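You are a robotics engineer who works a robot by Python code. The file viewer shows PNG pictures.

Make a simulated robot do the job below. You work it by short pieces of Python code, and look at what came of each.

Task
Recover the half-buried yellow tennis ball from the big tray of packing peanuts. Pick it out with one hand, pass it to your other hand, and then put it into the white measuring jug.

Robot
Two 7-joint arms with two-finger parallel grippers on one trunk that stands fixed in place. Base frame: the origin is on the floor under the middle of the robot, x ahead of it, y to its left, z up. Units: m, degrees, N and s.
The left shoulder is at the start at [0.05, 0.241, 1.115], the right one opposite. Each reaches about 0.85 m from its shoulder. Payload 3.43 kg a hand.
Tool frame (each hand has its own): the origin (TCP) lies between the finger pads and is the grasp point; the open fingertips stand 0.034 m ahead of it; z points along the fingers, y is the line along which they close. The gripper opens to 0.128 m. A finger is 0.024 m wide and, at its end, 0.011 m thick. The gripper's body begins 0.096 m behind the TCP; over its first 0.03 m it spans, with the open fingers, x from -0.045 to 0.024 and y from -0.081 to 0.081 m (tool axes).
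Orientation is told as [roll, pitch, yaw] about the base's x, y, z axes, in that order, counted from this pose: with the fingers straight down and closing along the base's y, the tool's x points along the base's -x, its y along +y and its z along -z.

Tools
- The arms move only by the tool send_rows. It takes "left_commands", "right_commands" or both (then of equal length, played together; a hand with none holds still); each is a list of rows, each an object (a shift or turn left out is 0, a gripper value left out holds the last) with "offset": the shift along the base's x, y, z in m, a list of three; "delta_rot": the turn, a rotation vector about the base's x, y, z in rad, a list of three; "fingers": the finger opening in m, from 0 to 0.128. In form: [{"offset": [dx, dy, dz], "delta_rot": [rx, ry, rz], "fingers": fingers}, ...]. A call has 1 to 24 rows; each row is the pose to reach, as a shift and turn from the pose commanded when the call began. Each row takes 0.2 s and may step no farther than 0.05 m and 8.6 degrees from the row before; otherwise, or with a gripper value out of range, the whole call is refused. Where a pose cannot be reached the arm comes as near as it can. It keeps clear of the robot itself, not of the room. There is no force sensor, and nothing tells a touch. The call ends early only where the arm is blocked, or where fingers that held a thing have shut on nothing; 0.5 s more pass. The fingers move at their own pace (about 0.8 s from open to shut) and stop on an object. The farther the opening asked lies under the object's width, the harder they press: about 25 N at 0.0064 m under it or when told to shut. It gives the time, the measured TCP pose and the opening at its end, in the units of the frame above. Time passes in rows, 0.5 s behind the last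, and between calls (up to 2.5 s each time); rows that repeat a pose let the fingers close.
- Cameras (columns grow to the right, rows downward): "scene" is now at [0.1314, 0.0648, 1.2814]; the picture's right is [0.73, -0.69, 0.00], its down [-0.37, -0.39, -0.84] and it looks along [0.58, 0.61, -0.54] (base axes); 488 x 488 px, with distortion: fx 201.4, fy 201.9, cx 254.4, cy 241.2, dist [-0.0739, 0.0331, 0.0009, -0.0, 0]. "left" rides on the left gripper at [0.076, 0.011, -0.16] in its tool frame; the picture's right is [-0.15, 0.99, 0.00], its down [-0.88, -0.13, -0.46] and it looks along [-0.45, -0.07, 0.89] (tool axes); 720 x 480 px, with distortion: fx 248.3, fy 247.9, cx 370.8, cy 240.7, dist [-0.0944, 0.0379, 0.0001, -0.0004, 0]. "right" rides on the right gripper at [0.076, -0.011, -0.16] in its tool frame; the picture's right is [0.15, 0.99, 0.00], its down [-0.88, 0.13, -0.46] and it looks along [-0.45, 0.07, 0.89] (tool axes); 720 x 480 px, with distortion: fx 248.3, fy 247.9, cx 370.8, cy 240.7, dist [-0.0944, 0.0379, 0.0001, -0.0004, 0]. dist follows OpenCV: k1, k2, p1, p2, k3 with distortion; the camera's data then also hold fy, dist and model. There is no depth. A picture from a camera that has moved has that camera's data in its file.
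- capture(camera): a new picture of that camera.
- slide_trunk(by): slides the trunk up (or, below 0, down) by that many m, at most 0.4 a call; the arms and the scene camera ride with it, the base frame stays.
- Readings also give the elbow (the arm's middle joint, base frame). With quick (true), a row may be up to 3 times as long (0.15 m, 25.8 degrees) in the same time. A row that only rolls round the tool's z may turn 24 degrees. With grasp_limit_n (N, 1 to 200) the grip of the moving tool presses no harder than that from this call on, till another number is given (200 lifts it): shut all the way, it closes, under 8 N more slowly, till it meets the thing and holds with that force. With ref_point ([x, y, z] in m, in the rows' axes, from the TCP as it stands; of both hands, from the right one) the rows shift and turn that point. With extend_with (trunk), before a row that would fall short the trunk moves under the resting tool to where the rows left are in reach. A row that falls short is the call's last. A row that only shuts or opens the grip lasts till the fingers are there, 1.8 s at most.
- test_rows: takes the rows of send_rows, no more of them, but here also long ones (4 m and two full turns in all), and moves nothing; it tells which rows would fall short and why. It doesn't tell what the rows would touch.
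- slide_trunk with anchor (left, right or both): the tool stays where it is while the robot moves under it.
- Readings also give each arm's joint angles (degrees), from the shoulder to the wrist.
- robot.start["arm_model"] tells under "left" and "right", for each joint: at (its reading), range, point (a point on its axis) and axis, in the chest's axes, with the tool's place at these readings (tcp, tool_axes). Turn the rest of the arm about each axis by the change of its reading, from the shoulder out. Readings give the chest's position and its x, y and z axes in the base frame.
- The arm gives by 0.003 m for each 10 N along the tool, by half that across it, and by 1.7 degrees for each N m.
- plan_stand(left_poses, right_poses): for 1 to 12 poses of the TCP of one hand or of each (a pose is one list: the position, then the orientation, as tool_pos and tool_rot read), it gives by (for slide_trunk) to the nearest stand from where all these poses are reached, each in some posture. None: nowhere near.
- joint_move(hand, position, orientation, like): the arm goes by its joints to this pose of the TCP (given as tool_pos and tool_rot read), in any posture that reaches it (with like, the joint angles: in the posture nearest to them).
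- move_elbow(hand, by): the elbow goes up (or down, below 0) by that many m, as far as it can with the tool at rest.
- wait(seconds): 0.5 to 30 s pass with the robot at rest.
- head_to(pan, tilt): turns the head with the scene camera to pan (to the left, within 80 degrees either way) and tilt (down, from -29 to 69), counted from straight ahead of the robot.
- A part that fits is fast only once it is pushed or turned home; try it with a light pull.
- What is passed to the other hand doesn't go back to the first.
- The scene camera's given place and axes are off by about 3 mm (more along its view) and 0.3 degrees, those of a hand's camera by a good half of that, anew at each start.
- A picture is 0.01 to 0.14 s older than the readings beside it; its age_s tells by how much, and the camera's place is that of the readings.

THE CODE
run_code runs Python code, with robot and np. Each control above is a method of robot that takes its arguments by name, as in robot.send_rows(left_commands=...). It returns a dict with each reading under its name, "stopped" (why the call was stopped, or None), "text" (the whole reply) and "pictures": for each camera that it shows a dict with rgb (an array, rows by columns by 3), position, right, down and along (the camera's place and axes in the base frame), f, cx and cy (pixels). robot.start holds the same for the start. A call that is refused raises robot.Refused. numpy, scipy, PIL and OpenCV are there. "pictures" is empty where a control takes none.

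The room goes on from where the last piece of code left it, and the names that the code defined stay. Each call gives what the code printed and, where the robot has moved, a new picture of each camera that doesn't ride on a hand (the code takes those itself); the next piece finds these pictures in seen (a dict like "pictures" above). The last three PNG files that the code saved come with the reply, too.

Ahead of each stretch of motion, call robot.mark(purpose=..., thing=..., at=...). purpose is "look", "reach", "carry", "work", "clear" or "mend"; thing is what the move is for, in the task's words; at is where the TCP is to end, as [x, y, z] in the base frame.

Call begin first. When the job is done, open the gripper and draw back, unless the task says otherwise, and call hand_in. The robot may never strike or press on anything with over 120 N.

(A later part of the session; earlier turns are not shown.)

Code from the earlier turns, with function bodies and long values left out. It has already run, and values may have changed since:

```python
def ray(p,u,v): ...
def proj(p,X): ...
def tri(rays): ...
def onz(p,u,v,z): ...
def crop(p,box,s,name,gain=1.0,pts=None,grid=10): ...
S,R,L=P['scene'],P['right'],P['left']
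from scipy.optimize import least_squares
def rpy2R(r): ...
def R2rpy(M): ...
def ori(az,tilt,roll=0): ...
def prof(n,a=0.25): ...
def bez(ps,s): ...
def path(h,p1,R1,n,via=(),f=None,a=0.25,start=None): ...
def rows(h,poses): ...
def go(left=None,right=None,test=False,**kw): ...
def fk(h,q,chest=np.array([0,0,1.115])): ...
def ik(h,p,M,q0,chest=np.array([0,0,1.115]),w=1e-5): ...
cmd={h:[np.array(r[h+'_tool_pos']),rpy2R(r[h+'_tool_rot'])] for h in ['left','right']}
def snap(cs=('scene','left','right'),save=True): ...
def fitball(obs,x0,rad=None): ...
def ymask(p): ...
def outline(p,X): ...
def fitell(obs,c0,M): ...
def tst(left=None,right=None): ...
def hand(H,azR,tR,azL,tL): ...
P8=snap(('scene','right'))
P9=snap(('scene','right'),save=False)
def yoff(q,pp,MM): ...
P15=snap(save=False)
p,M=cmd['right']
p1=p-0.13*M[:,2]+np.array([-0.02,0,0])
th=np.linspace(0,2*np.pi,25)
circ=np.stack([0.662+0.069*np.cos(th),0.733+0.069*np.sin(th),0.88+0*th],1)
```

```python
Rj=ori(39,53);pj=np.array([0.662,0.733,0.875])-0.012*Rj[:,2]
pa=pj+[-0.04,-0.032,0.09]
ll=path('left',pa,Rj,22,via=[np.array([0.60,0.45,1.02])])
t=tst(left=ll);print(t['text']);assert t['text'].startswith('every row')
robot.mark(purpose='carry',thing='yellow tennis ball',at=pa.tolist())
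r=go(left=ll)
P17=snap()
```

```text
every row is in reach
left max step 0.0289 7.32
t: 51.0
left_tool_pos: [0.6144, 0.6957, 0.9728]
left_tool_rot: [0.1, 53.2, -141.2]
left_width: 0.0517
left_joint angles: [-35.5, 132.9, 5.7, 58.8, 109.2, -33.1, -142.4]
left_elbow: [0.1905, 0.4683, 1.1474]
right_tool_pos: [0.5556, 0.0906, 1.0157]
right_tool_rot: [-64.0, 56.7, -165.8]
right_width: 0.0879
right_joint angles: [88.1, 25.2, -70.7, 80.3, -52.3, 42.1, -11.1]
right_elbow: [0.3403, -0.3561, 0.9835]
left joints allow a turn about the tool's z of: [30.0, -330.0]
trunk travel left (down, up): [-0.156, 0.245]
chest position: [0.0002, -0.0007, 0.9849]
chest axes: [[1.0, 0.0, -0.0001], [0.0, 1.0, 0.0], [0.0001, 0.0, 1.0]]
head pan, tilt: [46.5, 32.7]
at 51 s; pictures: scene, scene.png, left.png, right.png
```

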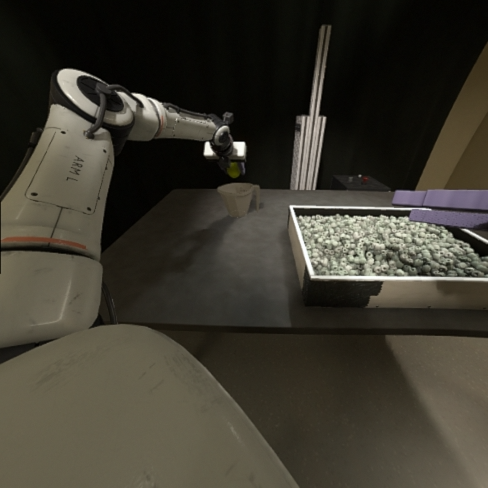

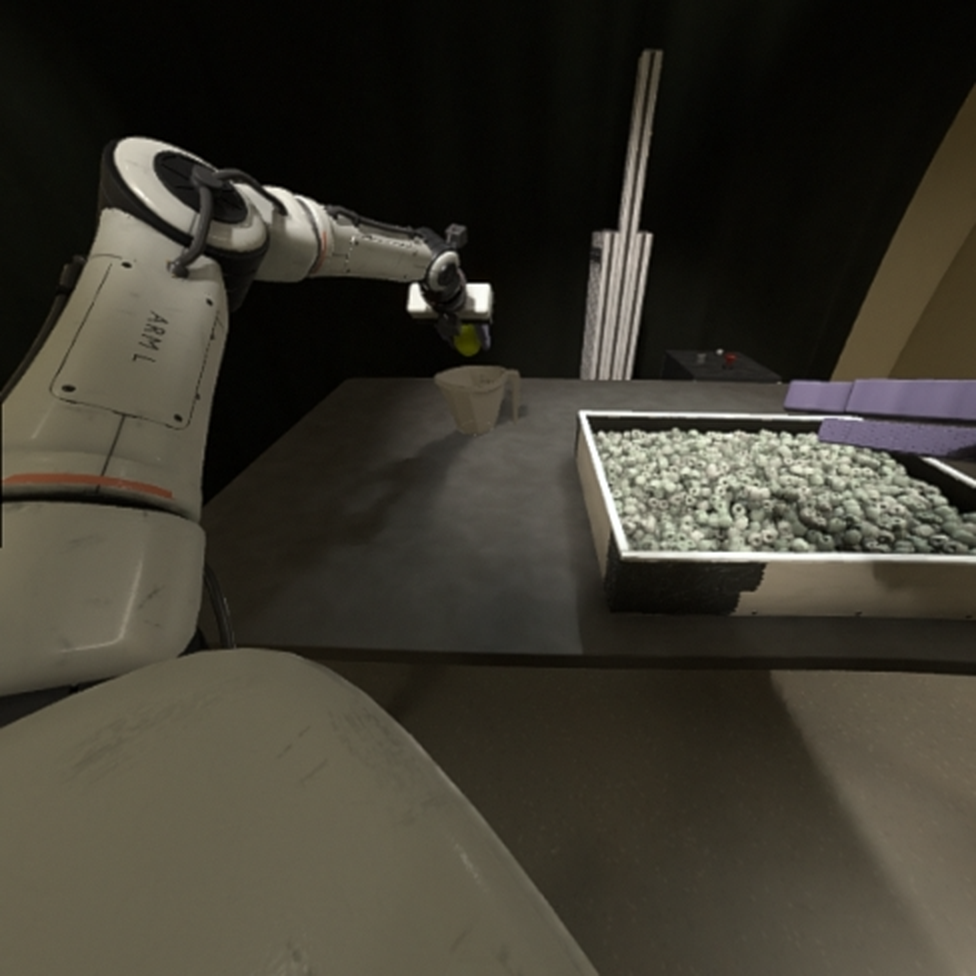

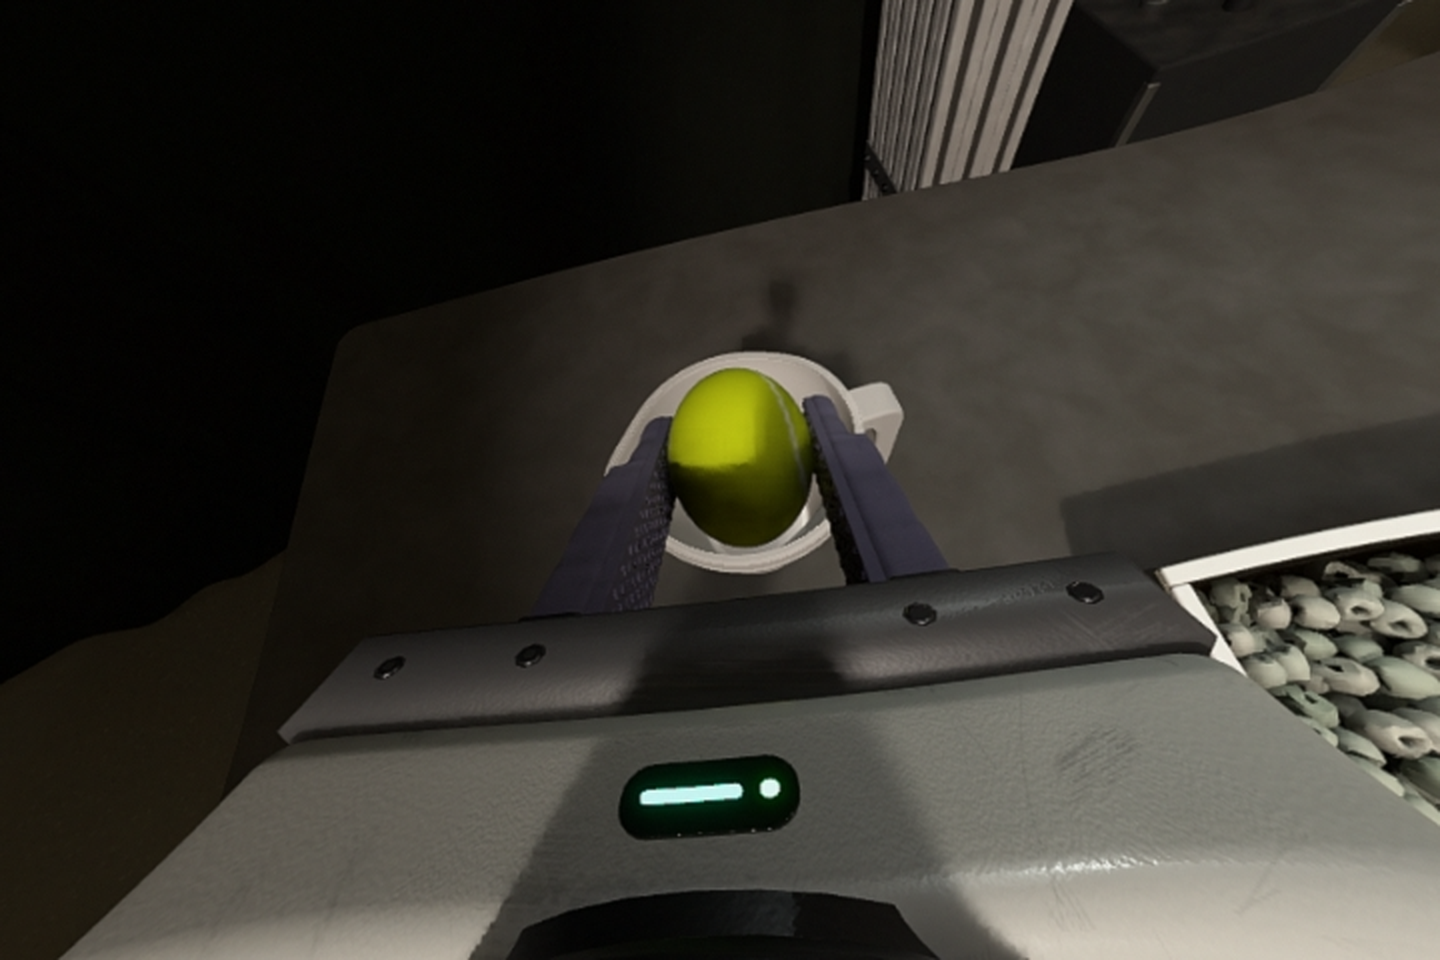

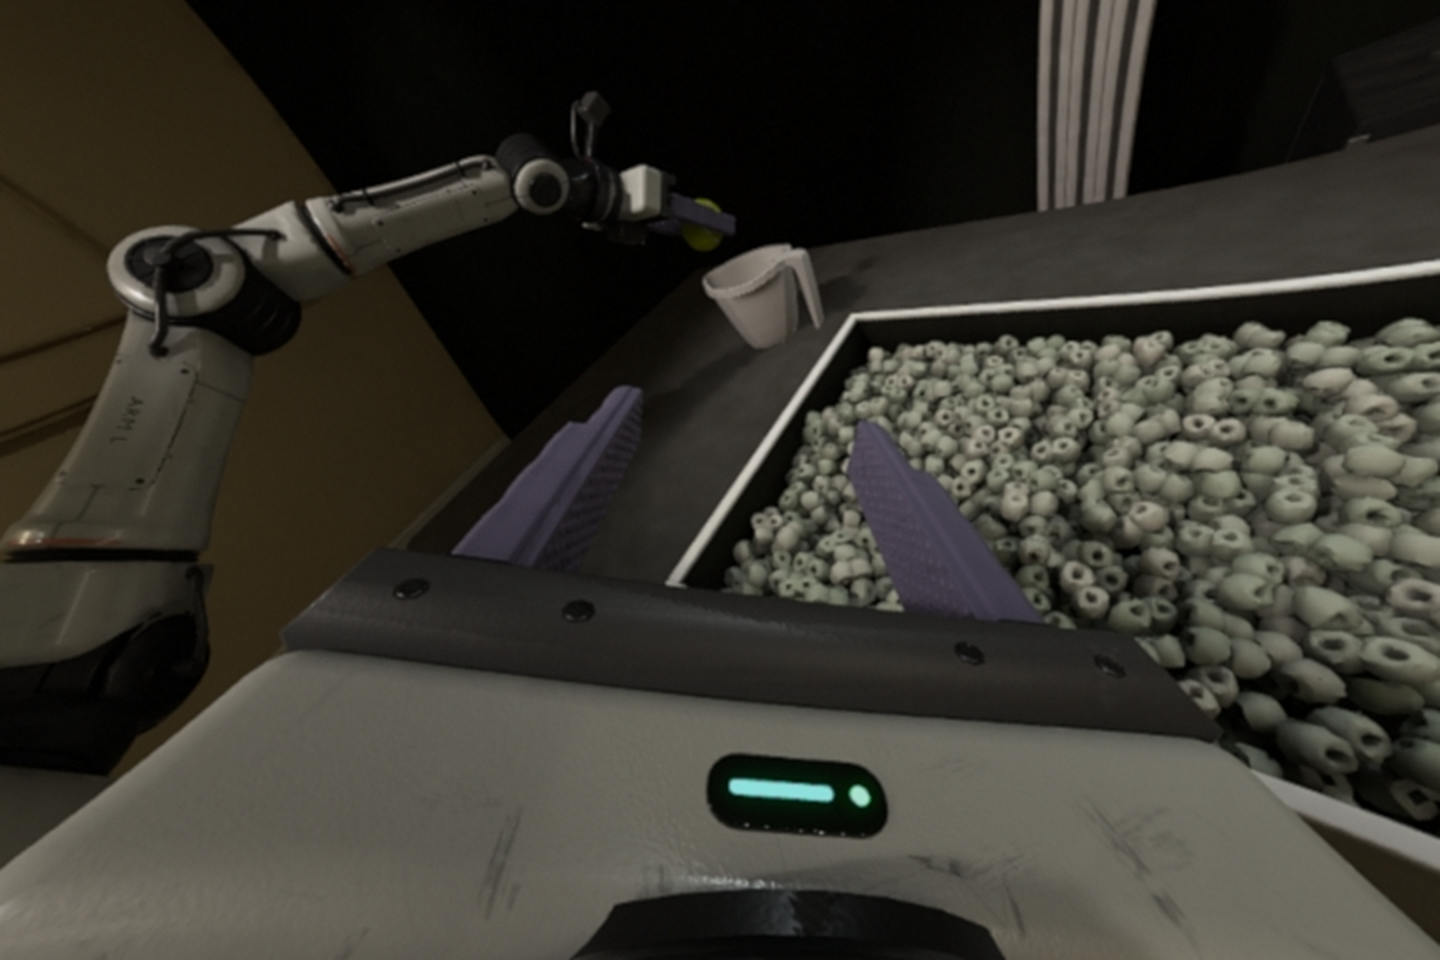

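```python
L17=P17['left']
rimR=[(667,324.5),(656,340.5),(640,351),(620,357),(608,358.5),(599,348),(602,336.5),(613,326),(628,319.7),(643,318),(658,320)]
rim=np.array([onz(R,*uv,0.879) for uv in rimR])
crop(L17,(285,160,465,300),7,'a.png',1.2,pts=np.r_[proj(L17,circ)])
for z in [0.878,0.882,0.886]:
    pts=np.array([onz(L17,*uv,z) for uv in [(309,221),(322,199),(345,181.5),(375,175.3),(400,178.5),(420,190),(335,276),(355,284),(375,285),(395,280),(413,269)]])
    s=least_squares(lambda c:np.linalg.norm(pts[1:,:2]-c[:2],axis=1)-c[2],[0.66,0.73,0.07]);print(z,s.x,s.fun.round(3))
```

```text
0.878 [0.6614 0.7401 0.0739] [ 0.001  0.    -0.002  0.     0.001 -0.     0.     0.    -0.    -0.001]
0.882 [0.6597 0.7384 0.0727] [ 0.001  0.    -0.001  0.     0.001 -0.     0.     0.    -0.    -0.001]
0.886 [0.6581 0.7367 0.0715] [ 0.001  0.    -0.001  0.     0.001 -0.     0.     0.    -0.    -0.001]
at 51 s; pictures: a.png
```

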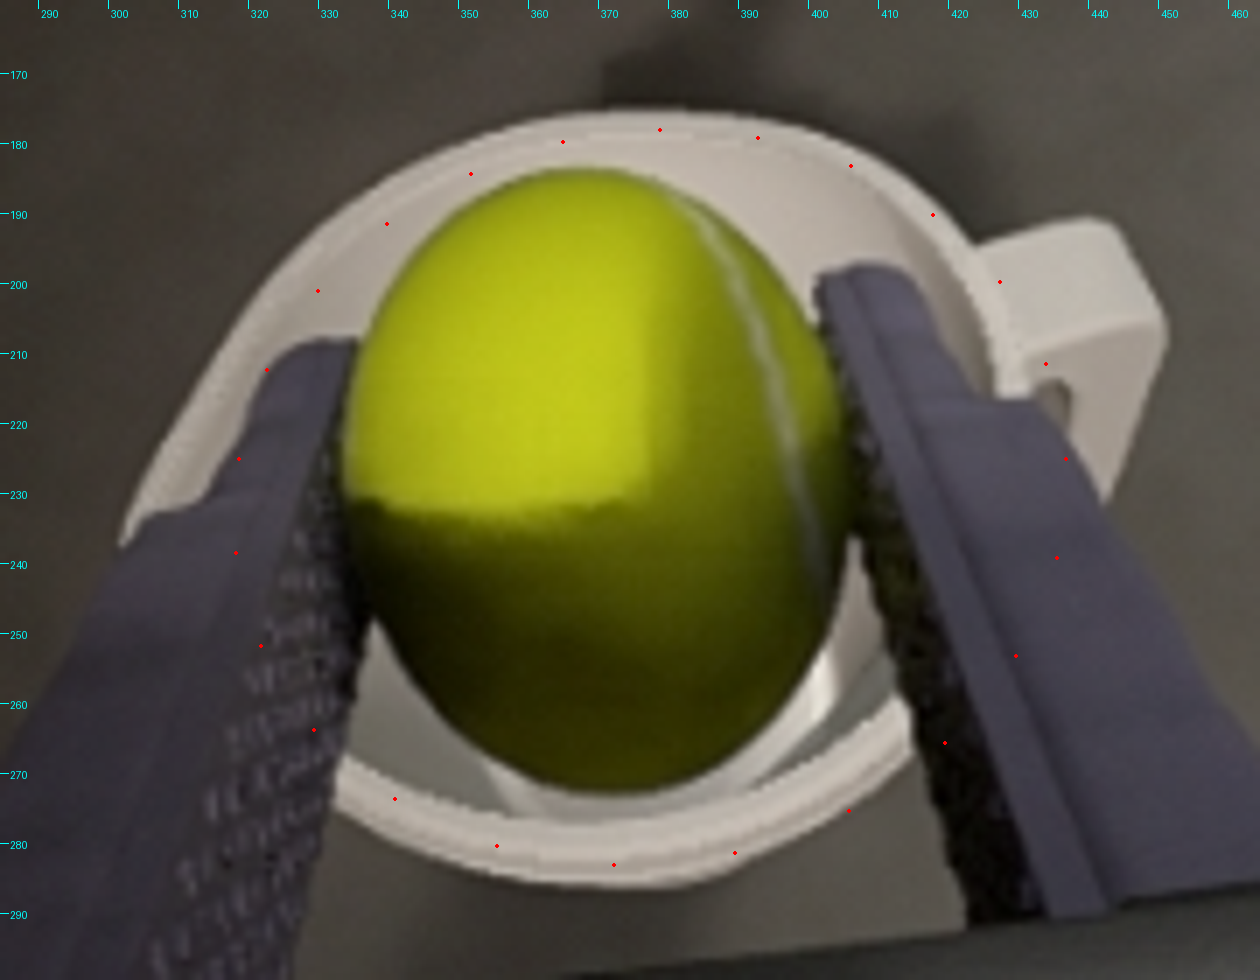

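```python
Rj=ori(39,53)
pj=np.array([0.659,0.738,0.873])+0.004*np.array([0.777,0.629,0])-0.012*Rj[:,2]
ll=path('left',pj,Rj,10,via=[pj+[-0.008,-0.006,0.05]])
t=tst(left=ll);print(t['text']);assert t['text'].startswith('every row')
robot.mark(purpose='carry',thing='yellow tennis ball',at=pj.tolist())
r=go(left=ll)
P18=snap(save=False)
crop(P18['left'],(240,120,500,320),5,'a.png',1.2)
crop(P18['right'],(310,90,430,190),10,'b.png',1.4)
crop(P18['scene'],(195,150,285,230),12,'c.png',1.6)
```

```text
every row is in reach
left max step 0.0151 0.0
t: 53.3
left_tool_pos: [0.655, 0.7342, 0.8797]
left_tool_rot: [0.0, 53.3, -141.4]
left_width: 0.0517
left_joint angles: [-63.9, 131.5, 22.7, 36.5, 118.7, -28.2, -155.4]
left_elbow: [0.2482, 0.4659, 1.0601]
right_tool_pos: [0.5555, 0.0906, 1.0158]
right_tool_rot: [-64.0, 56.7, -165.8]
right_width: 0.0879
right_joint angles: [88.1, 25.2, -70.7, 80.3, -52.3, 42.1, -11.1]
right_elbow: [0.3403, -0.3561, 0.9835]
left joints allow a turn about the tool's z of: [20.0, -340.0]
trunk travel left (down, up): [-0.156, 0.245]
chest position: [0.0001, -0.0006, 0.9849]
chest axes: [[1.0, 0.0, 0.0], [0.0, 1.0, -0.0001], [0.0, 0.0001, 1.0]]
head pan, tilt: [46.5, 32.7]
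at 53 s; pictures: scene, a.png, b.png, c.png
```

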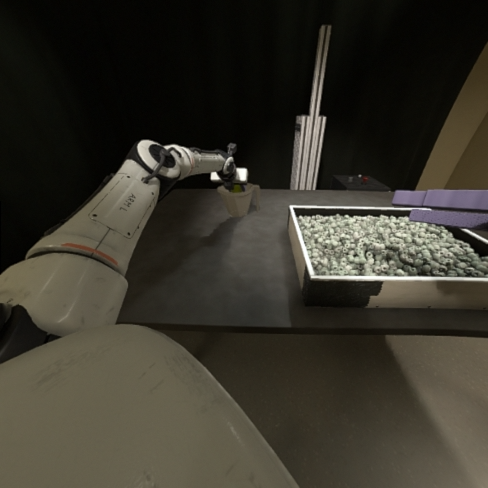

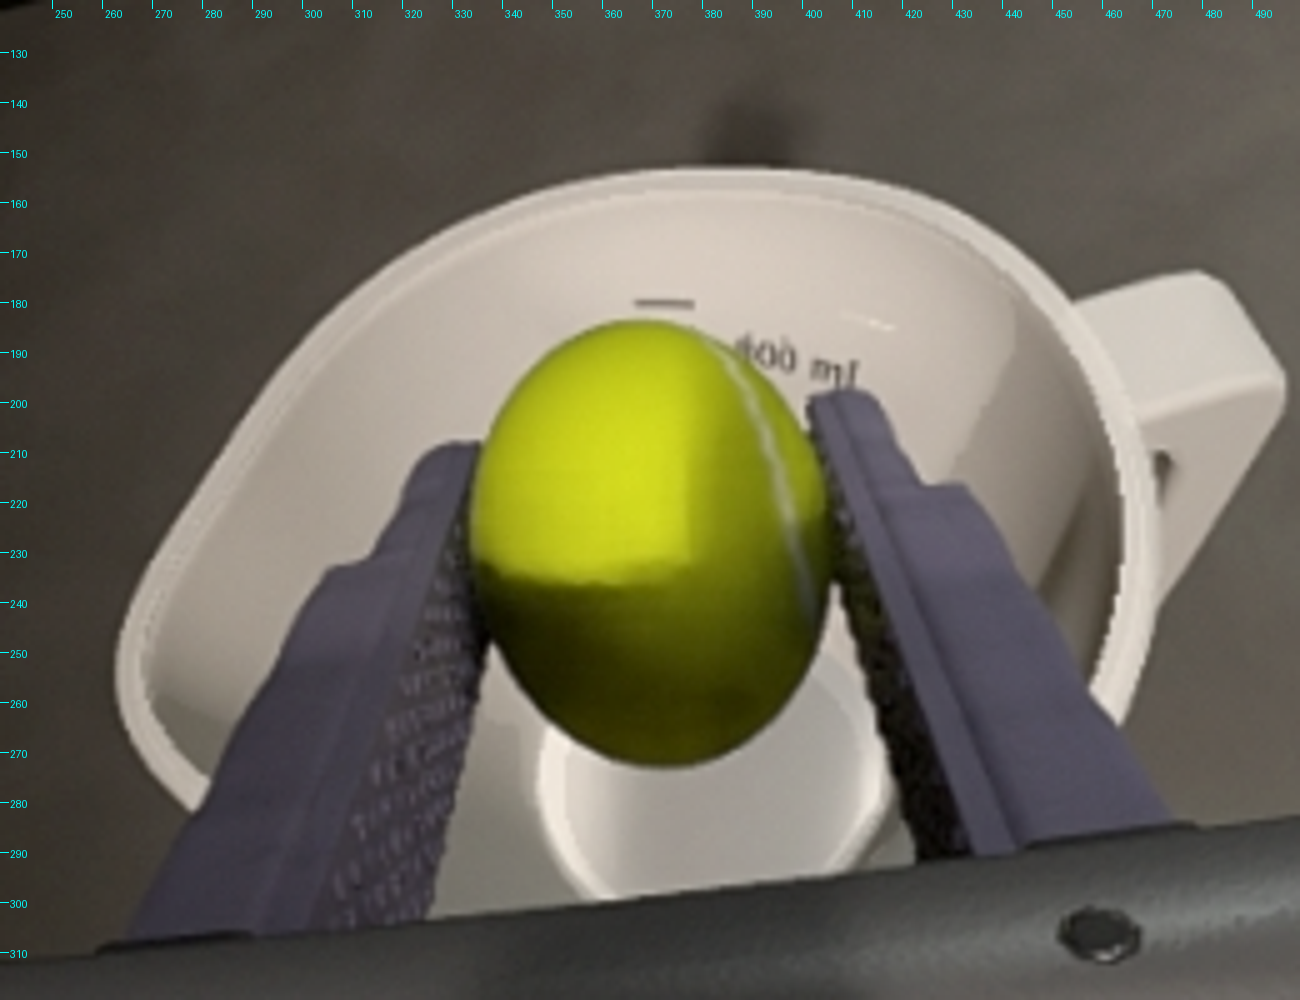

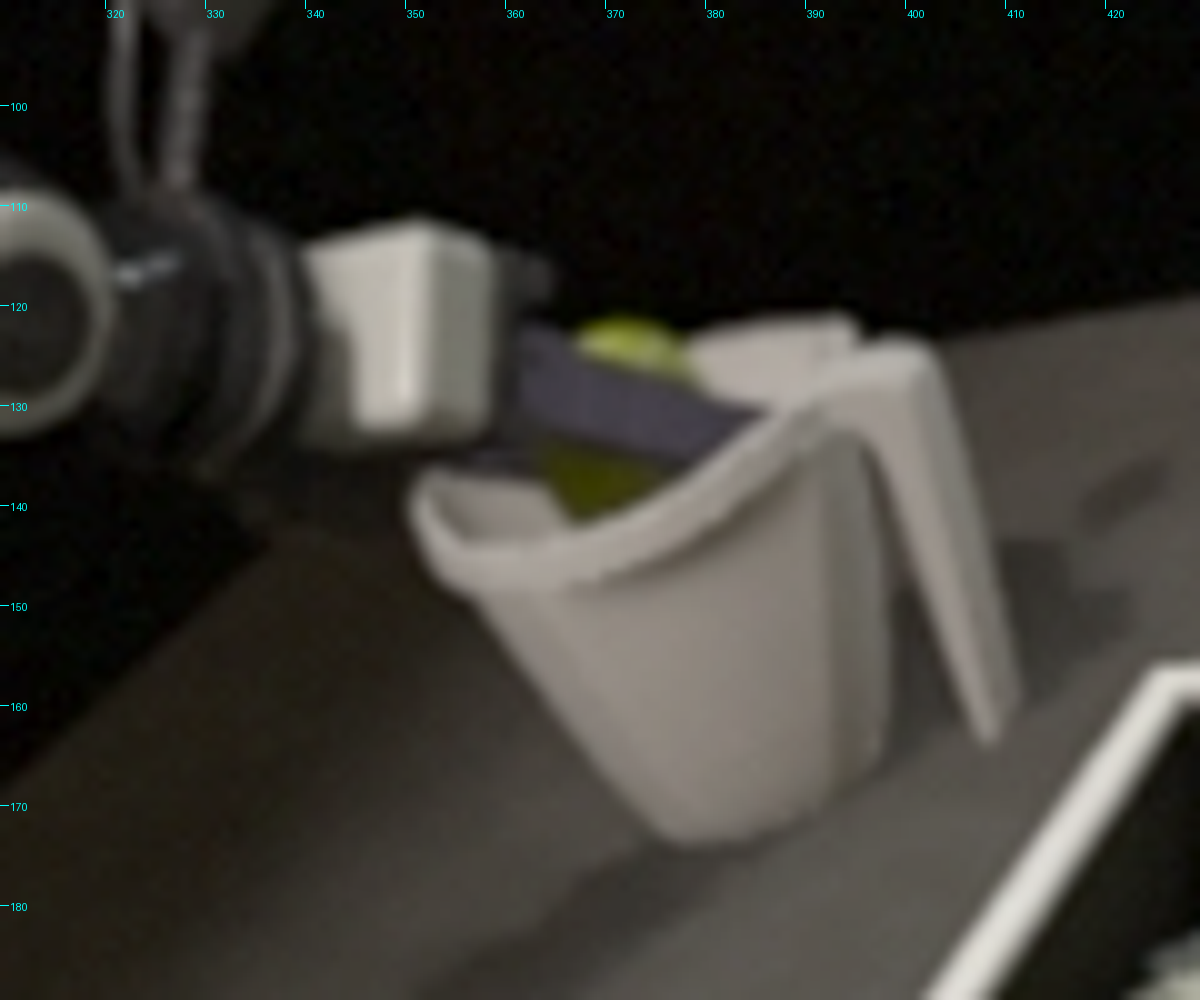

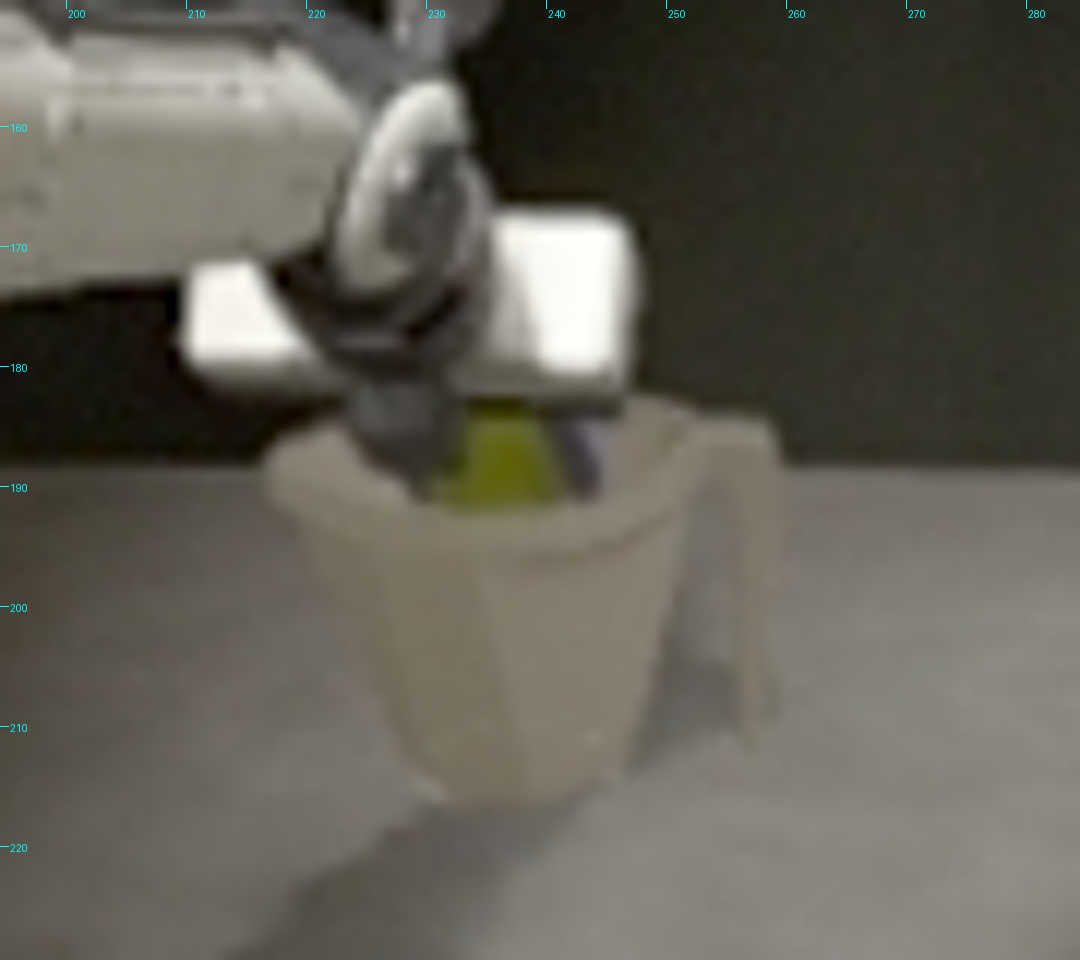

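```python
p,M=cmd['left']
p1=p+np.array([-0.075,-0.062,0.14])
back=path('left',p1,M,11,via=[p+[-0.012,-0.01,0.06]],f=0.071)
back=[(a,b,0.071 if a[2]<p[2]+0.055 else 0.11) for a,b,_ in back]
ll=[(p,M,0.071)]+back
t=tst(left=ll);print(t['text']);assert t['text'].startswith('every row')
robot.mark(purpose='clear',thing='yellow tennis ball',at=p1.tolist())
r=go(left=ll)
P19=snap()
```

```text
every row is in reach
left max step 0.024 0
t: 56.6
left_tool_pos: [0.5797, 0.6717, 1.0206]
left_tool_rot: [0.0, 53.0, -140.8]
left_width: 0.1097
left_joint angles: [-21.2, 133.9, 0.6, 69.1, 105.0, -38.4, -138.2]
left_elbow: [0.1449, 0.4656, 1.1786]
right_tool_pos: [0.5554, 0.0908, 1.0157]
right_tool_rot: [-64.0, 56.7, -165.8]
right_width: 0.0879
right_joint angles: [88.0, 25.2, -70.7, 80.3, -52.4, 42.0, -11.1]
right_elbow: [0.3403, -0.3561, 0.9835]
left joints allow a turn about the tool's z of: [30.0, -320.0]
trunk travel left (down, up): [-0.156, 0.245]
chest position: [-0.0004, 0.0006, 0.9863]
chest axes: [[1.0, 0.0, 0.0], [0.0, 1.0, 0.0], [0.0, 0.0, 1.0]]
head pan, tilt: [46.5, 32.7]
at 57 s; pictures: scene, scene.png, left.png, right.png
```

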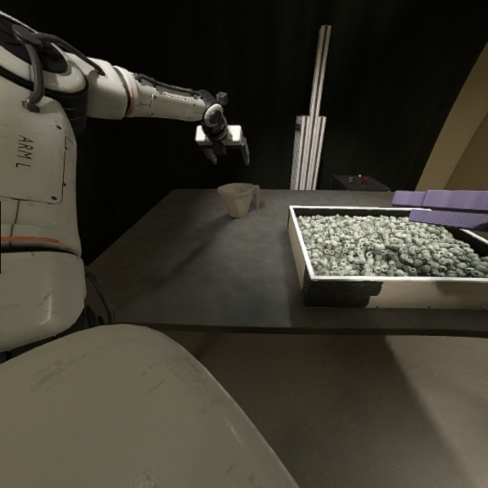

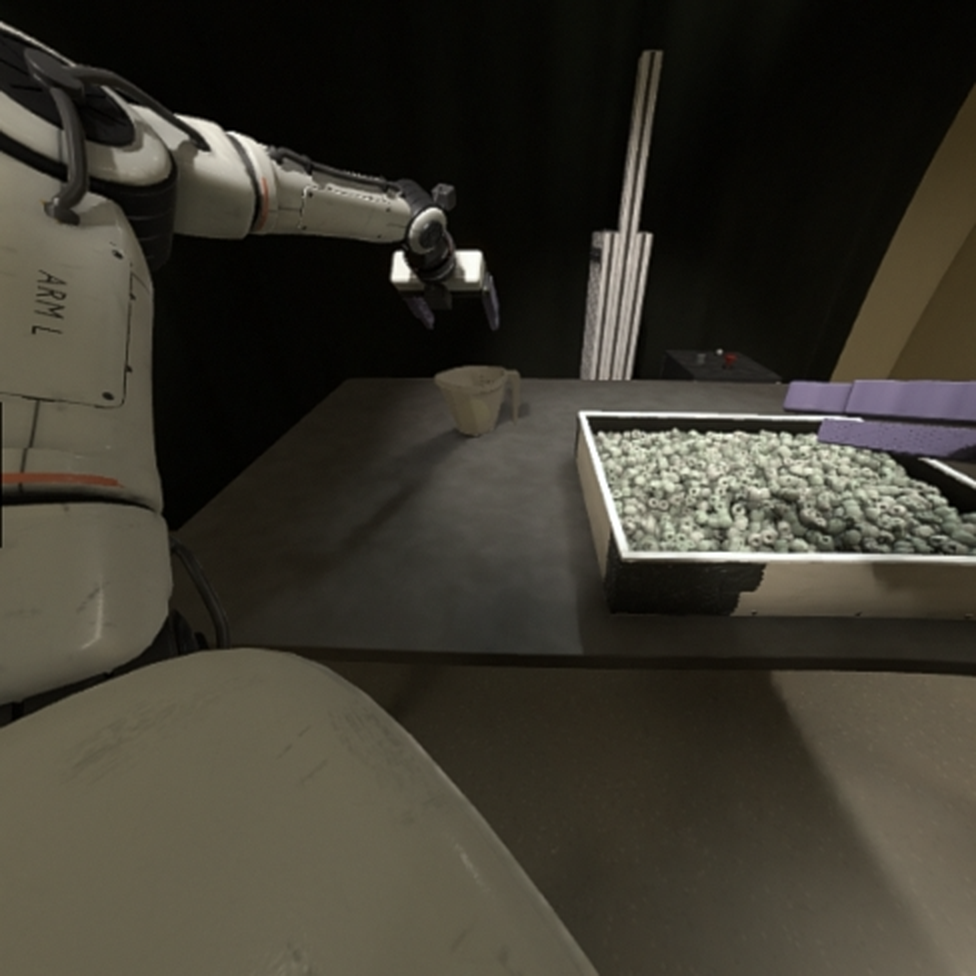

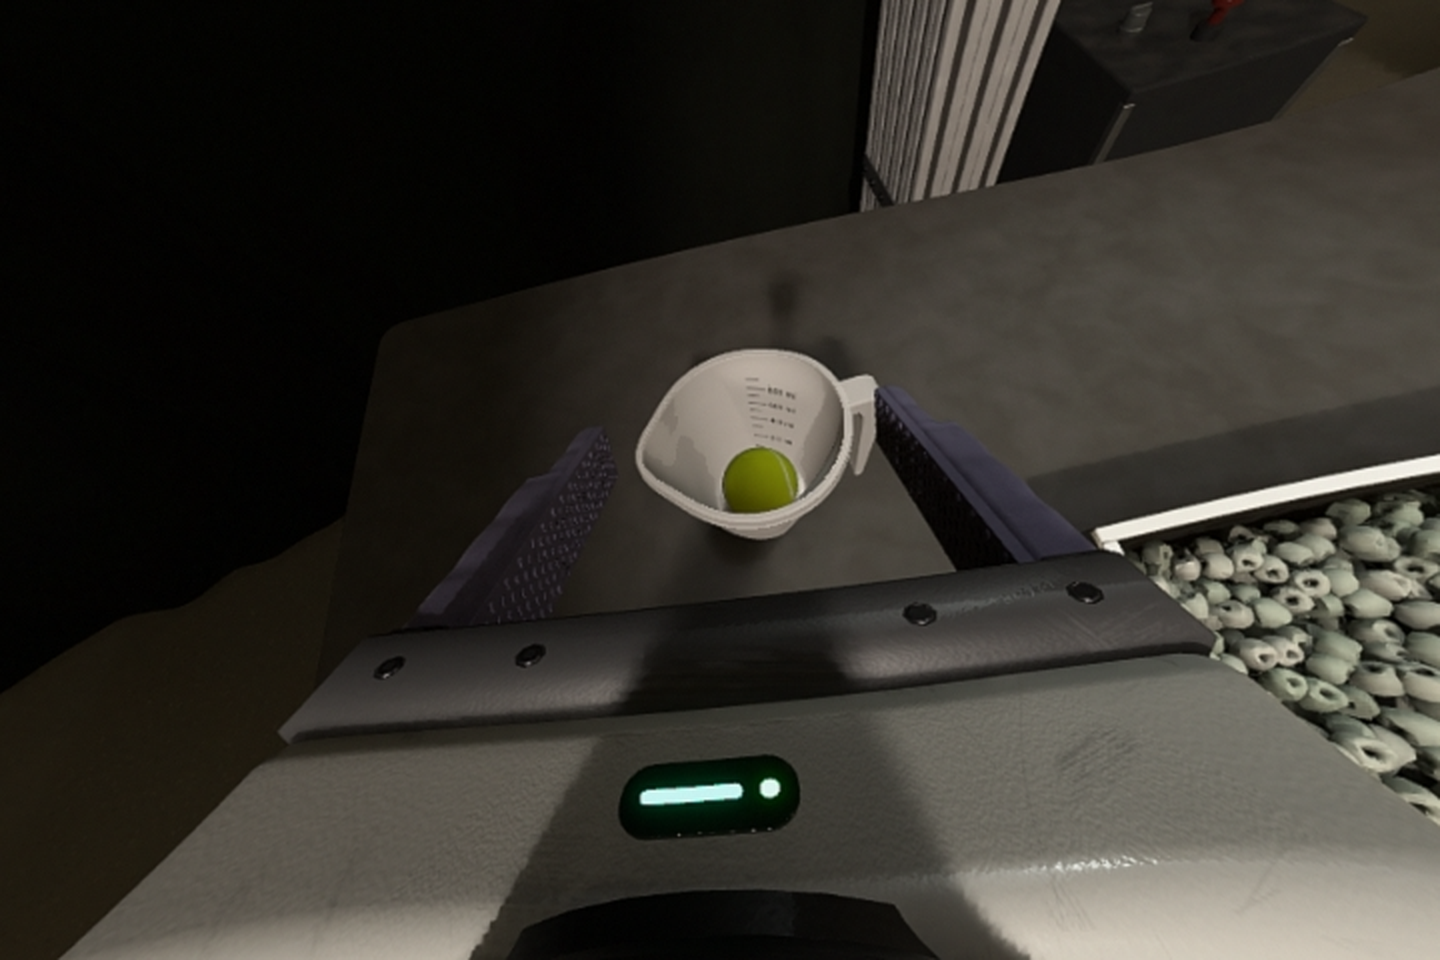

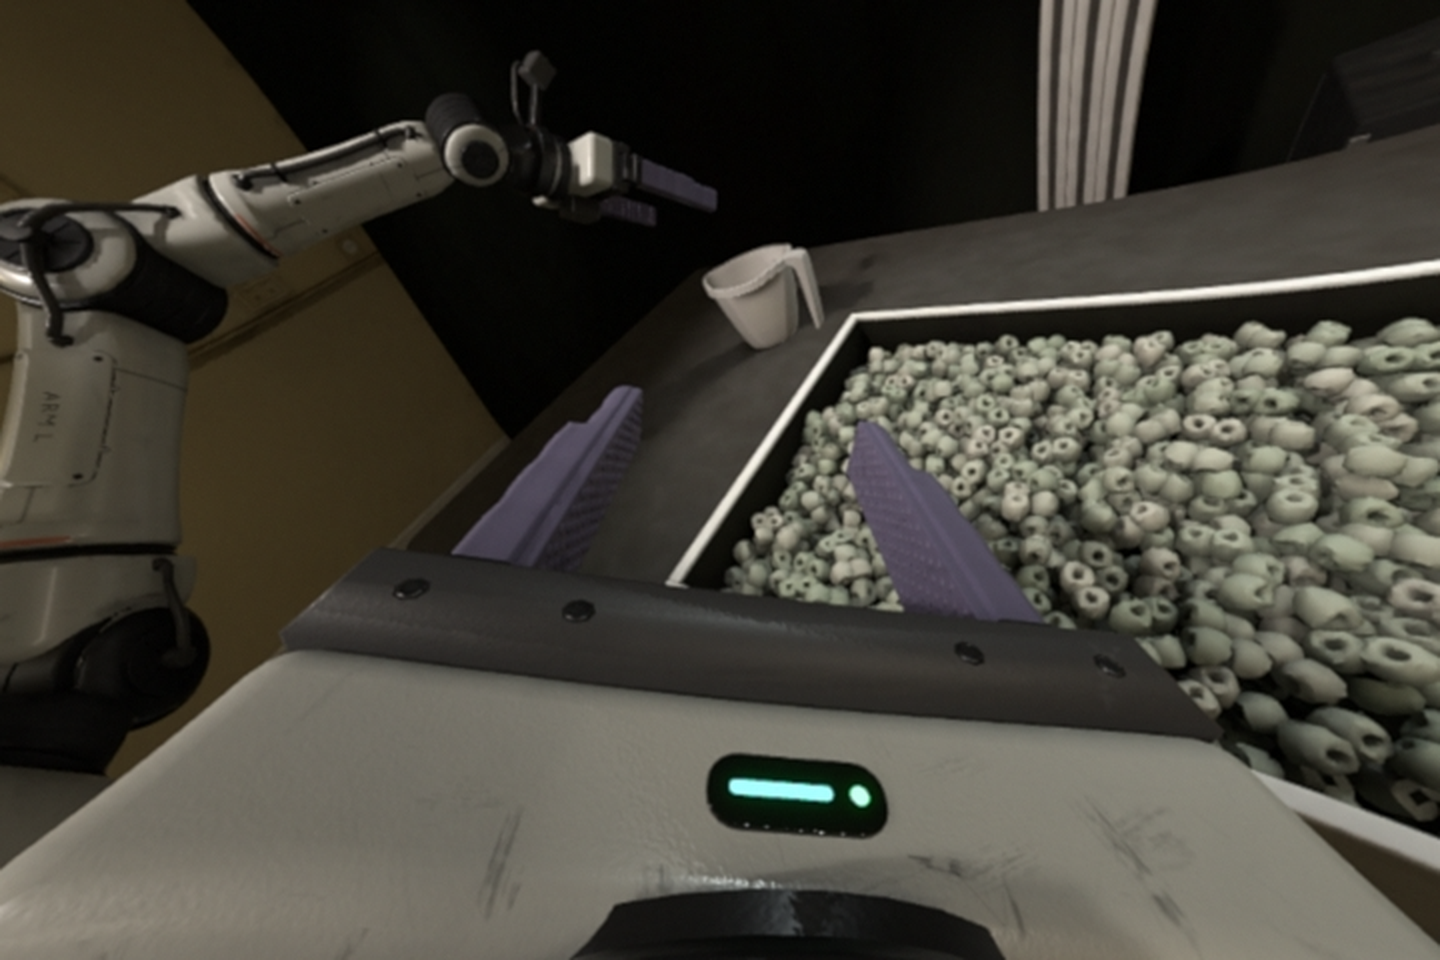

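Request:
hand_in()

```text
Handed in.
```

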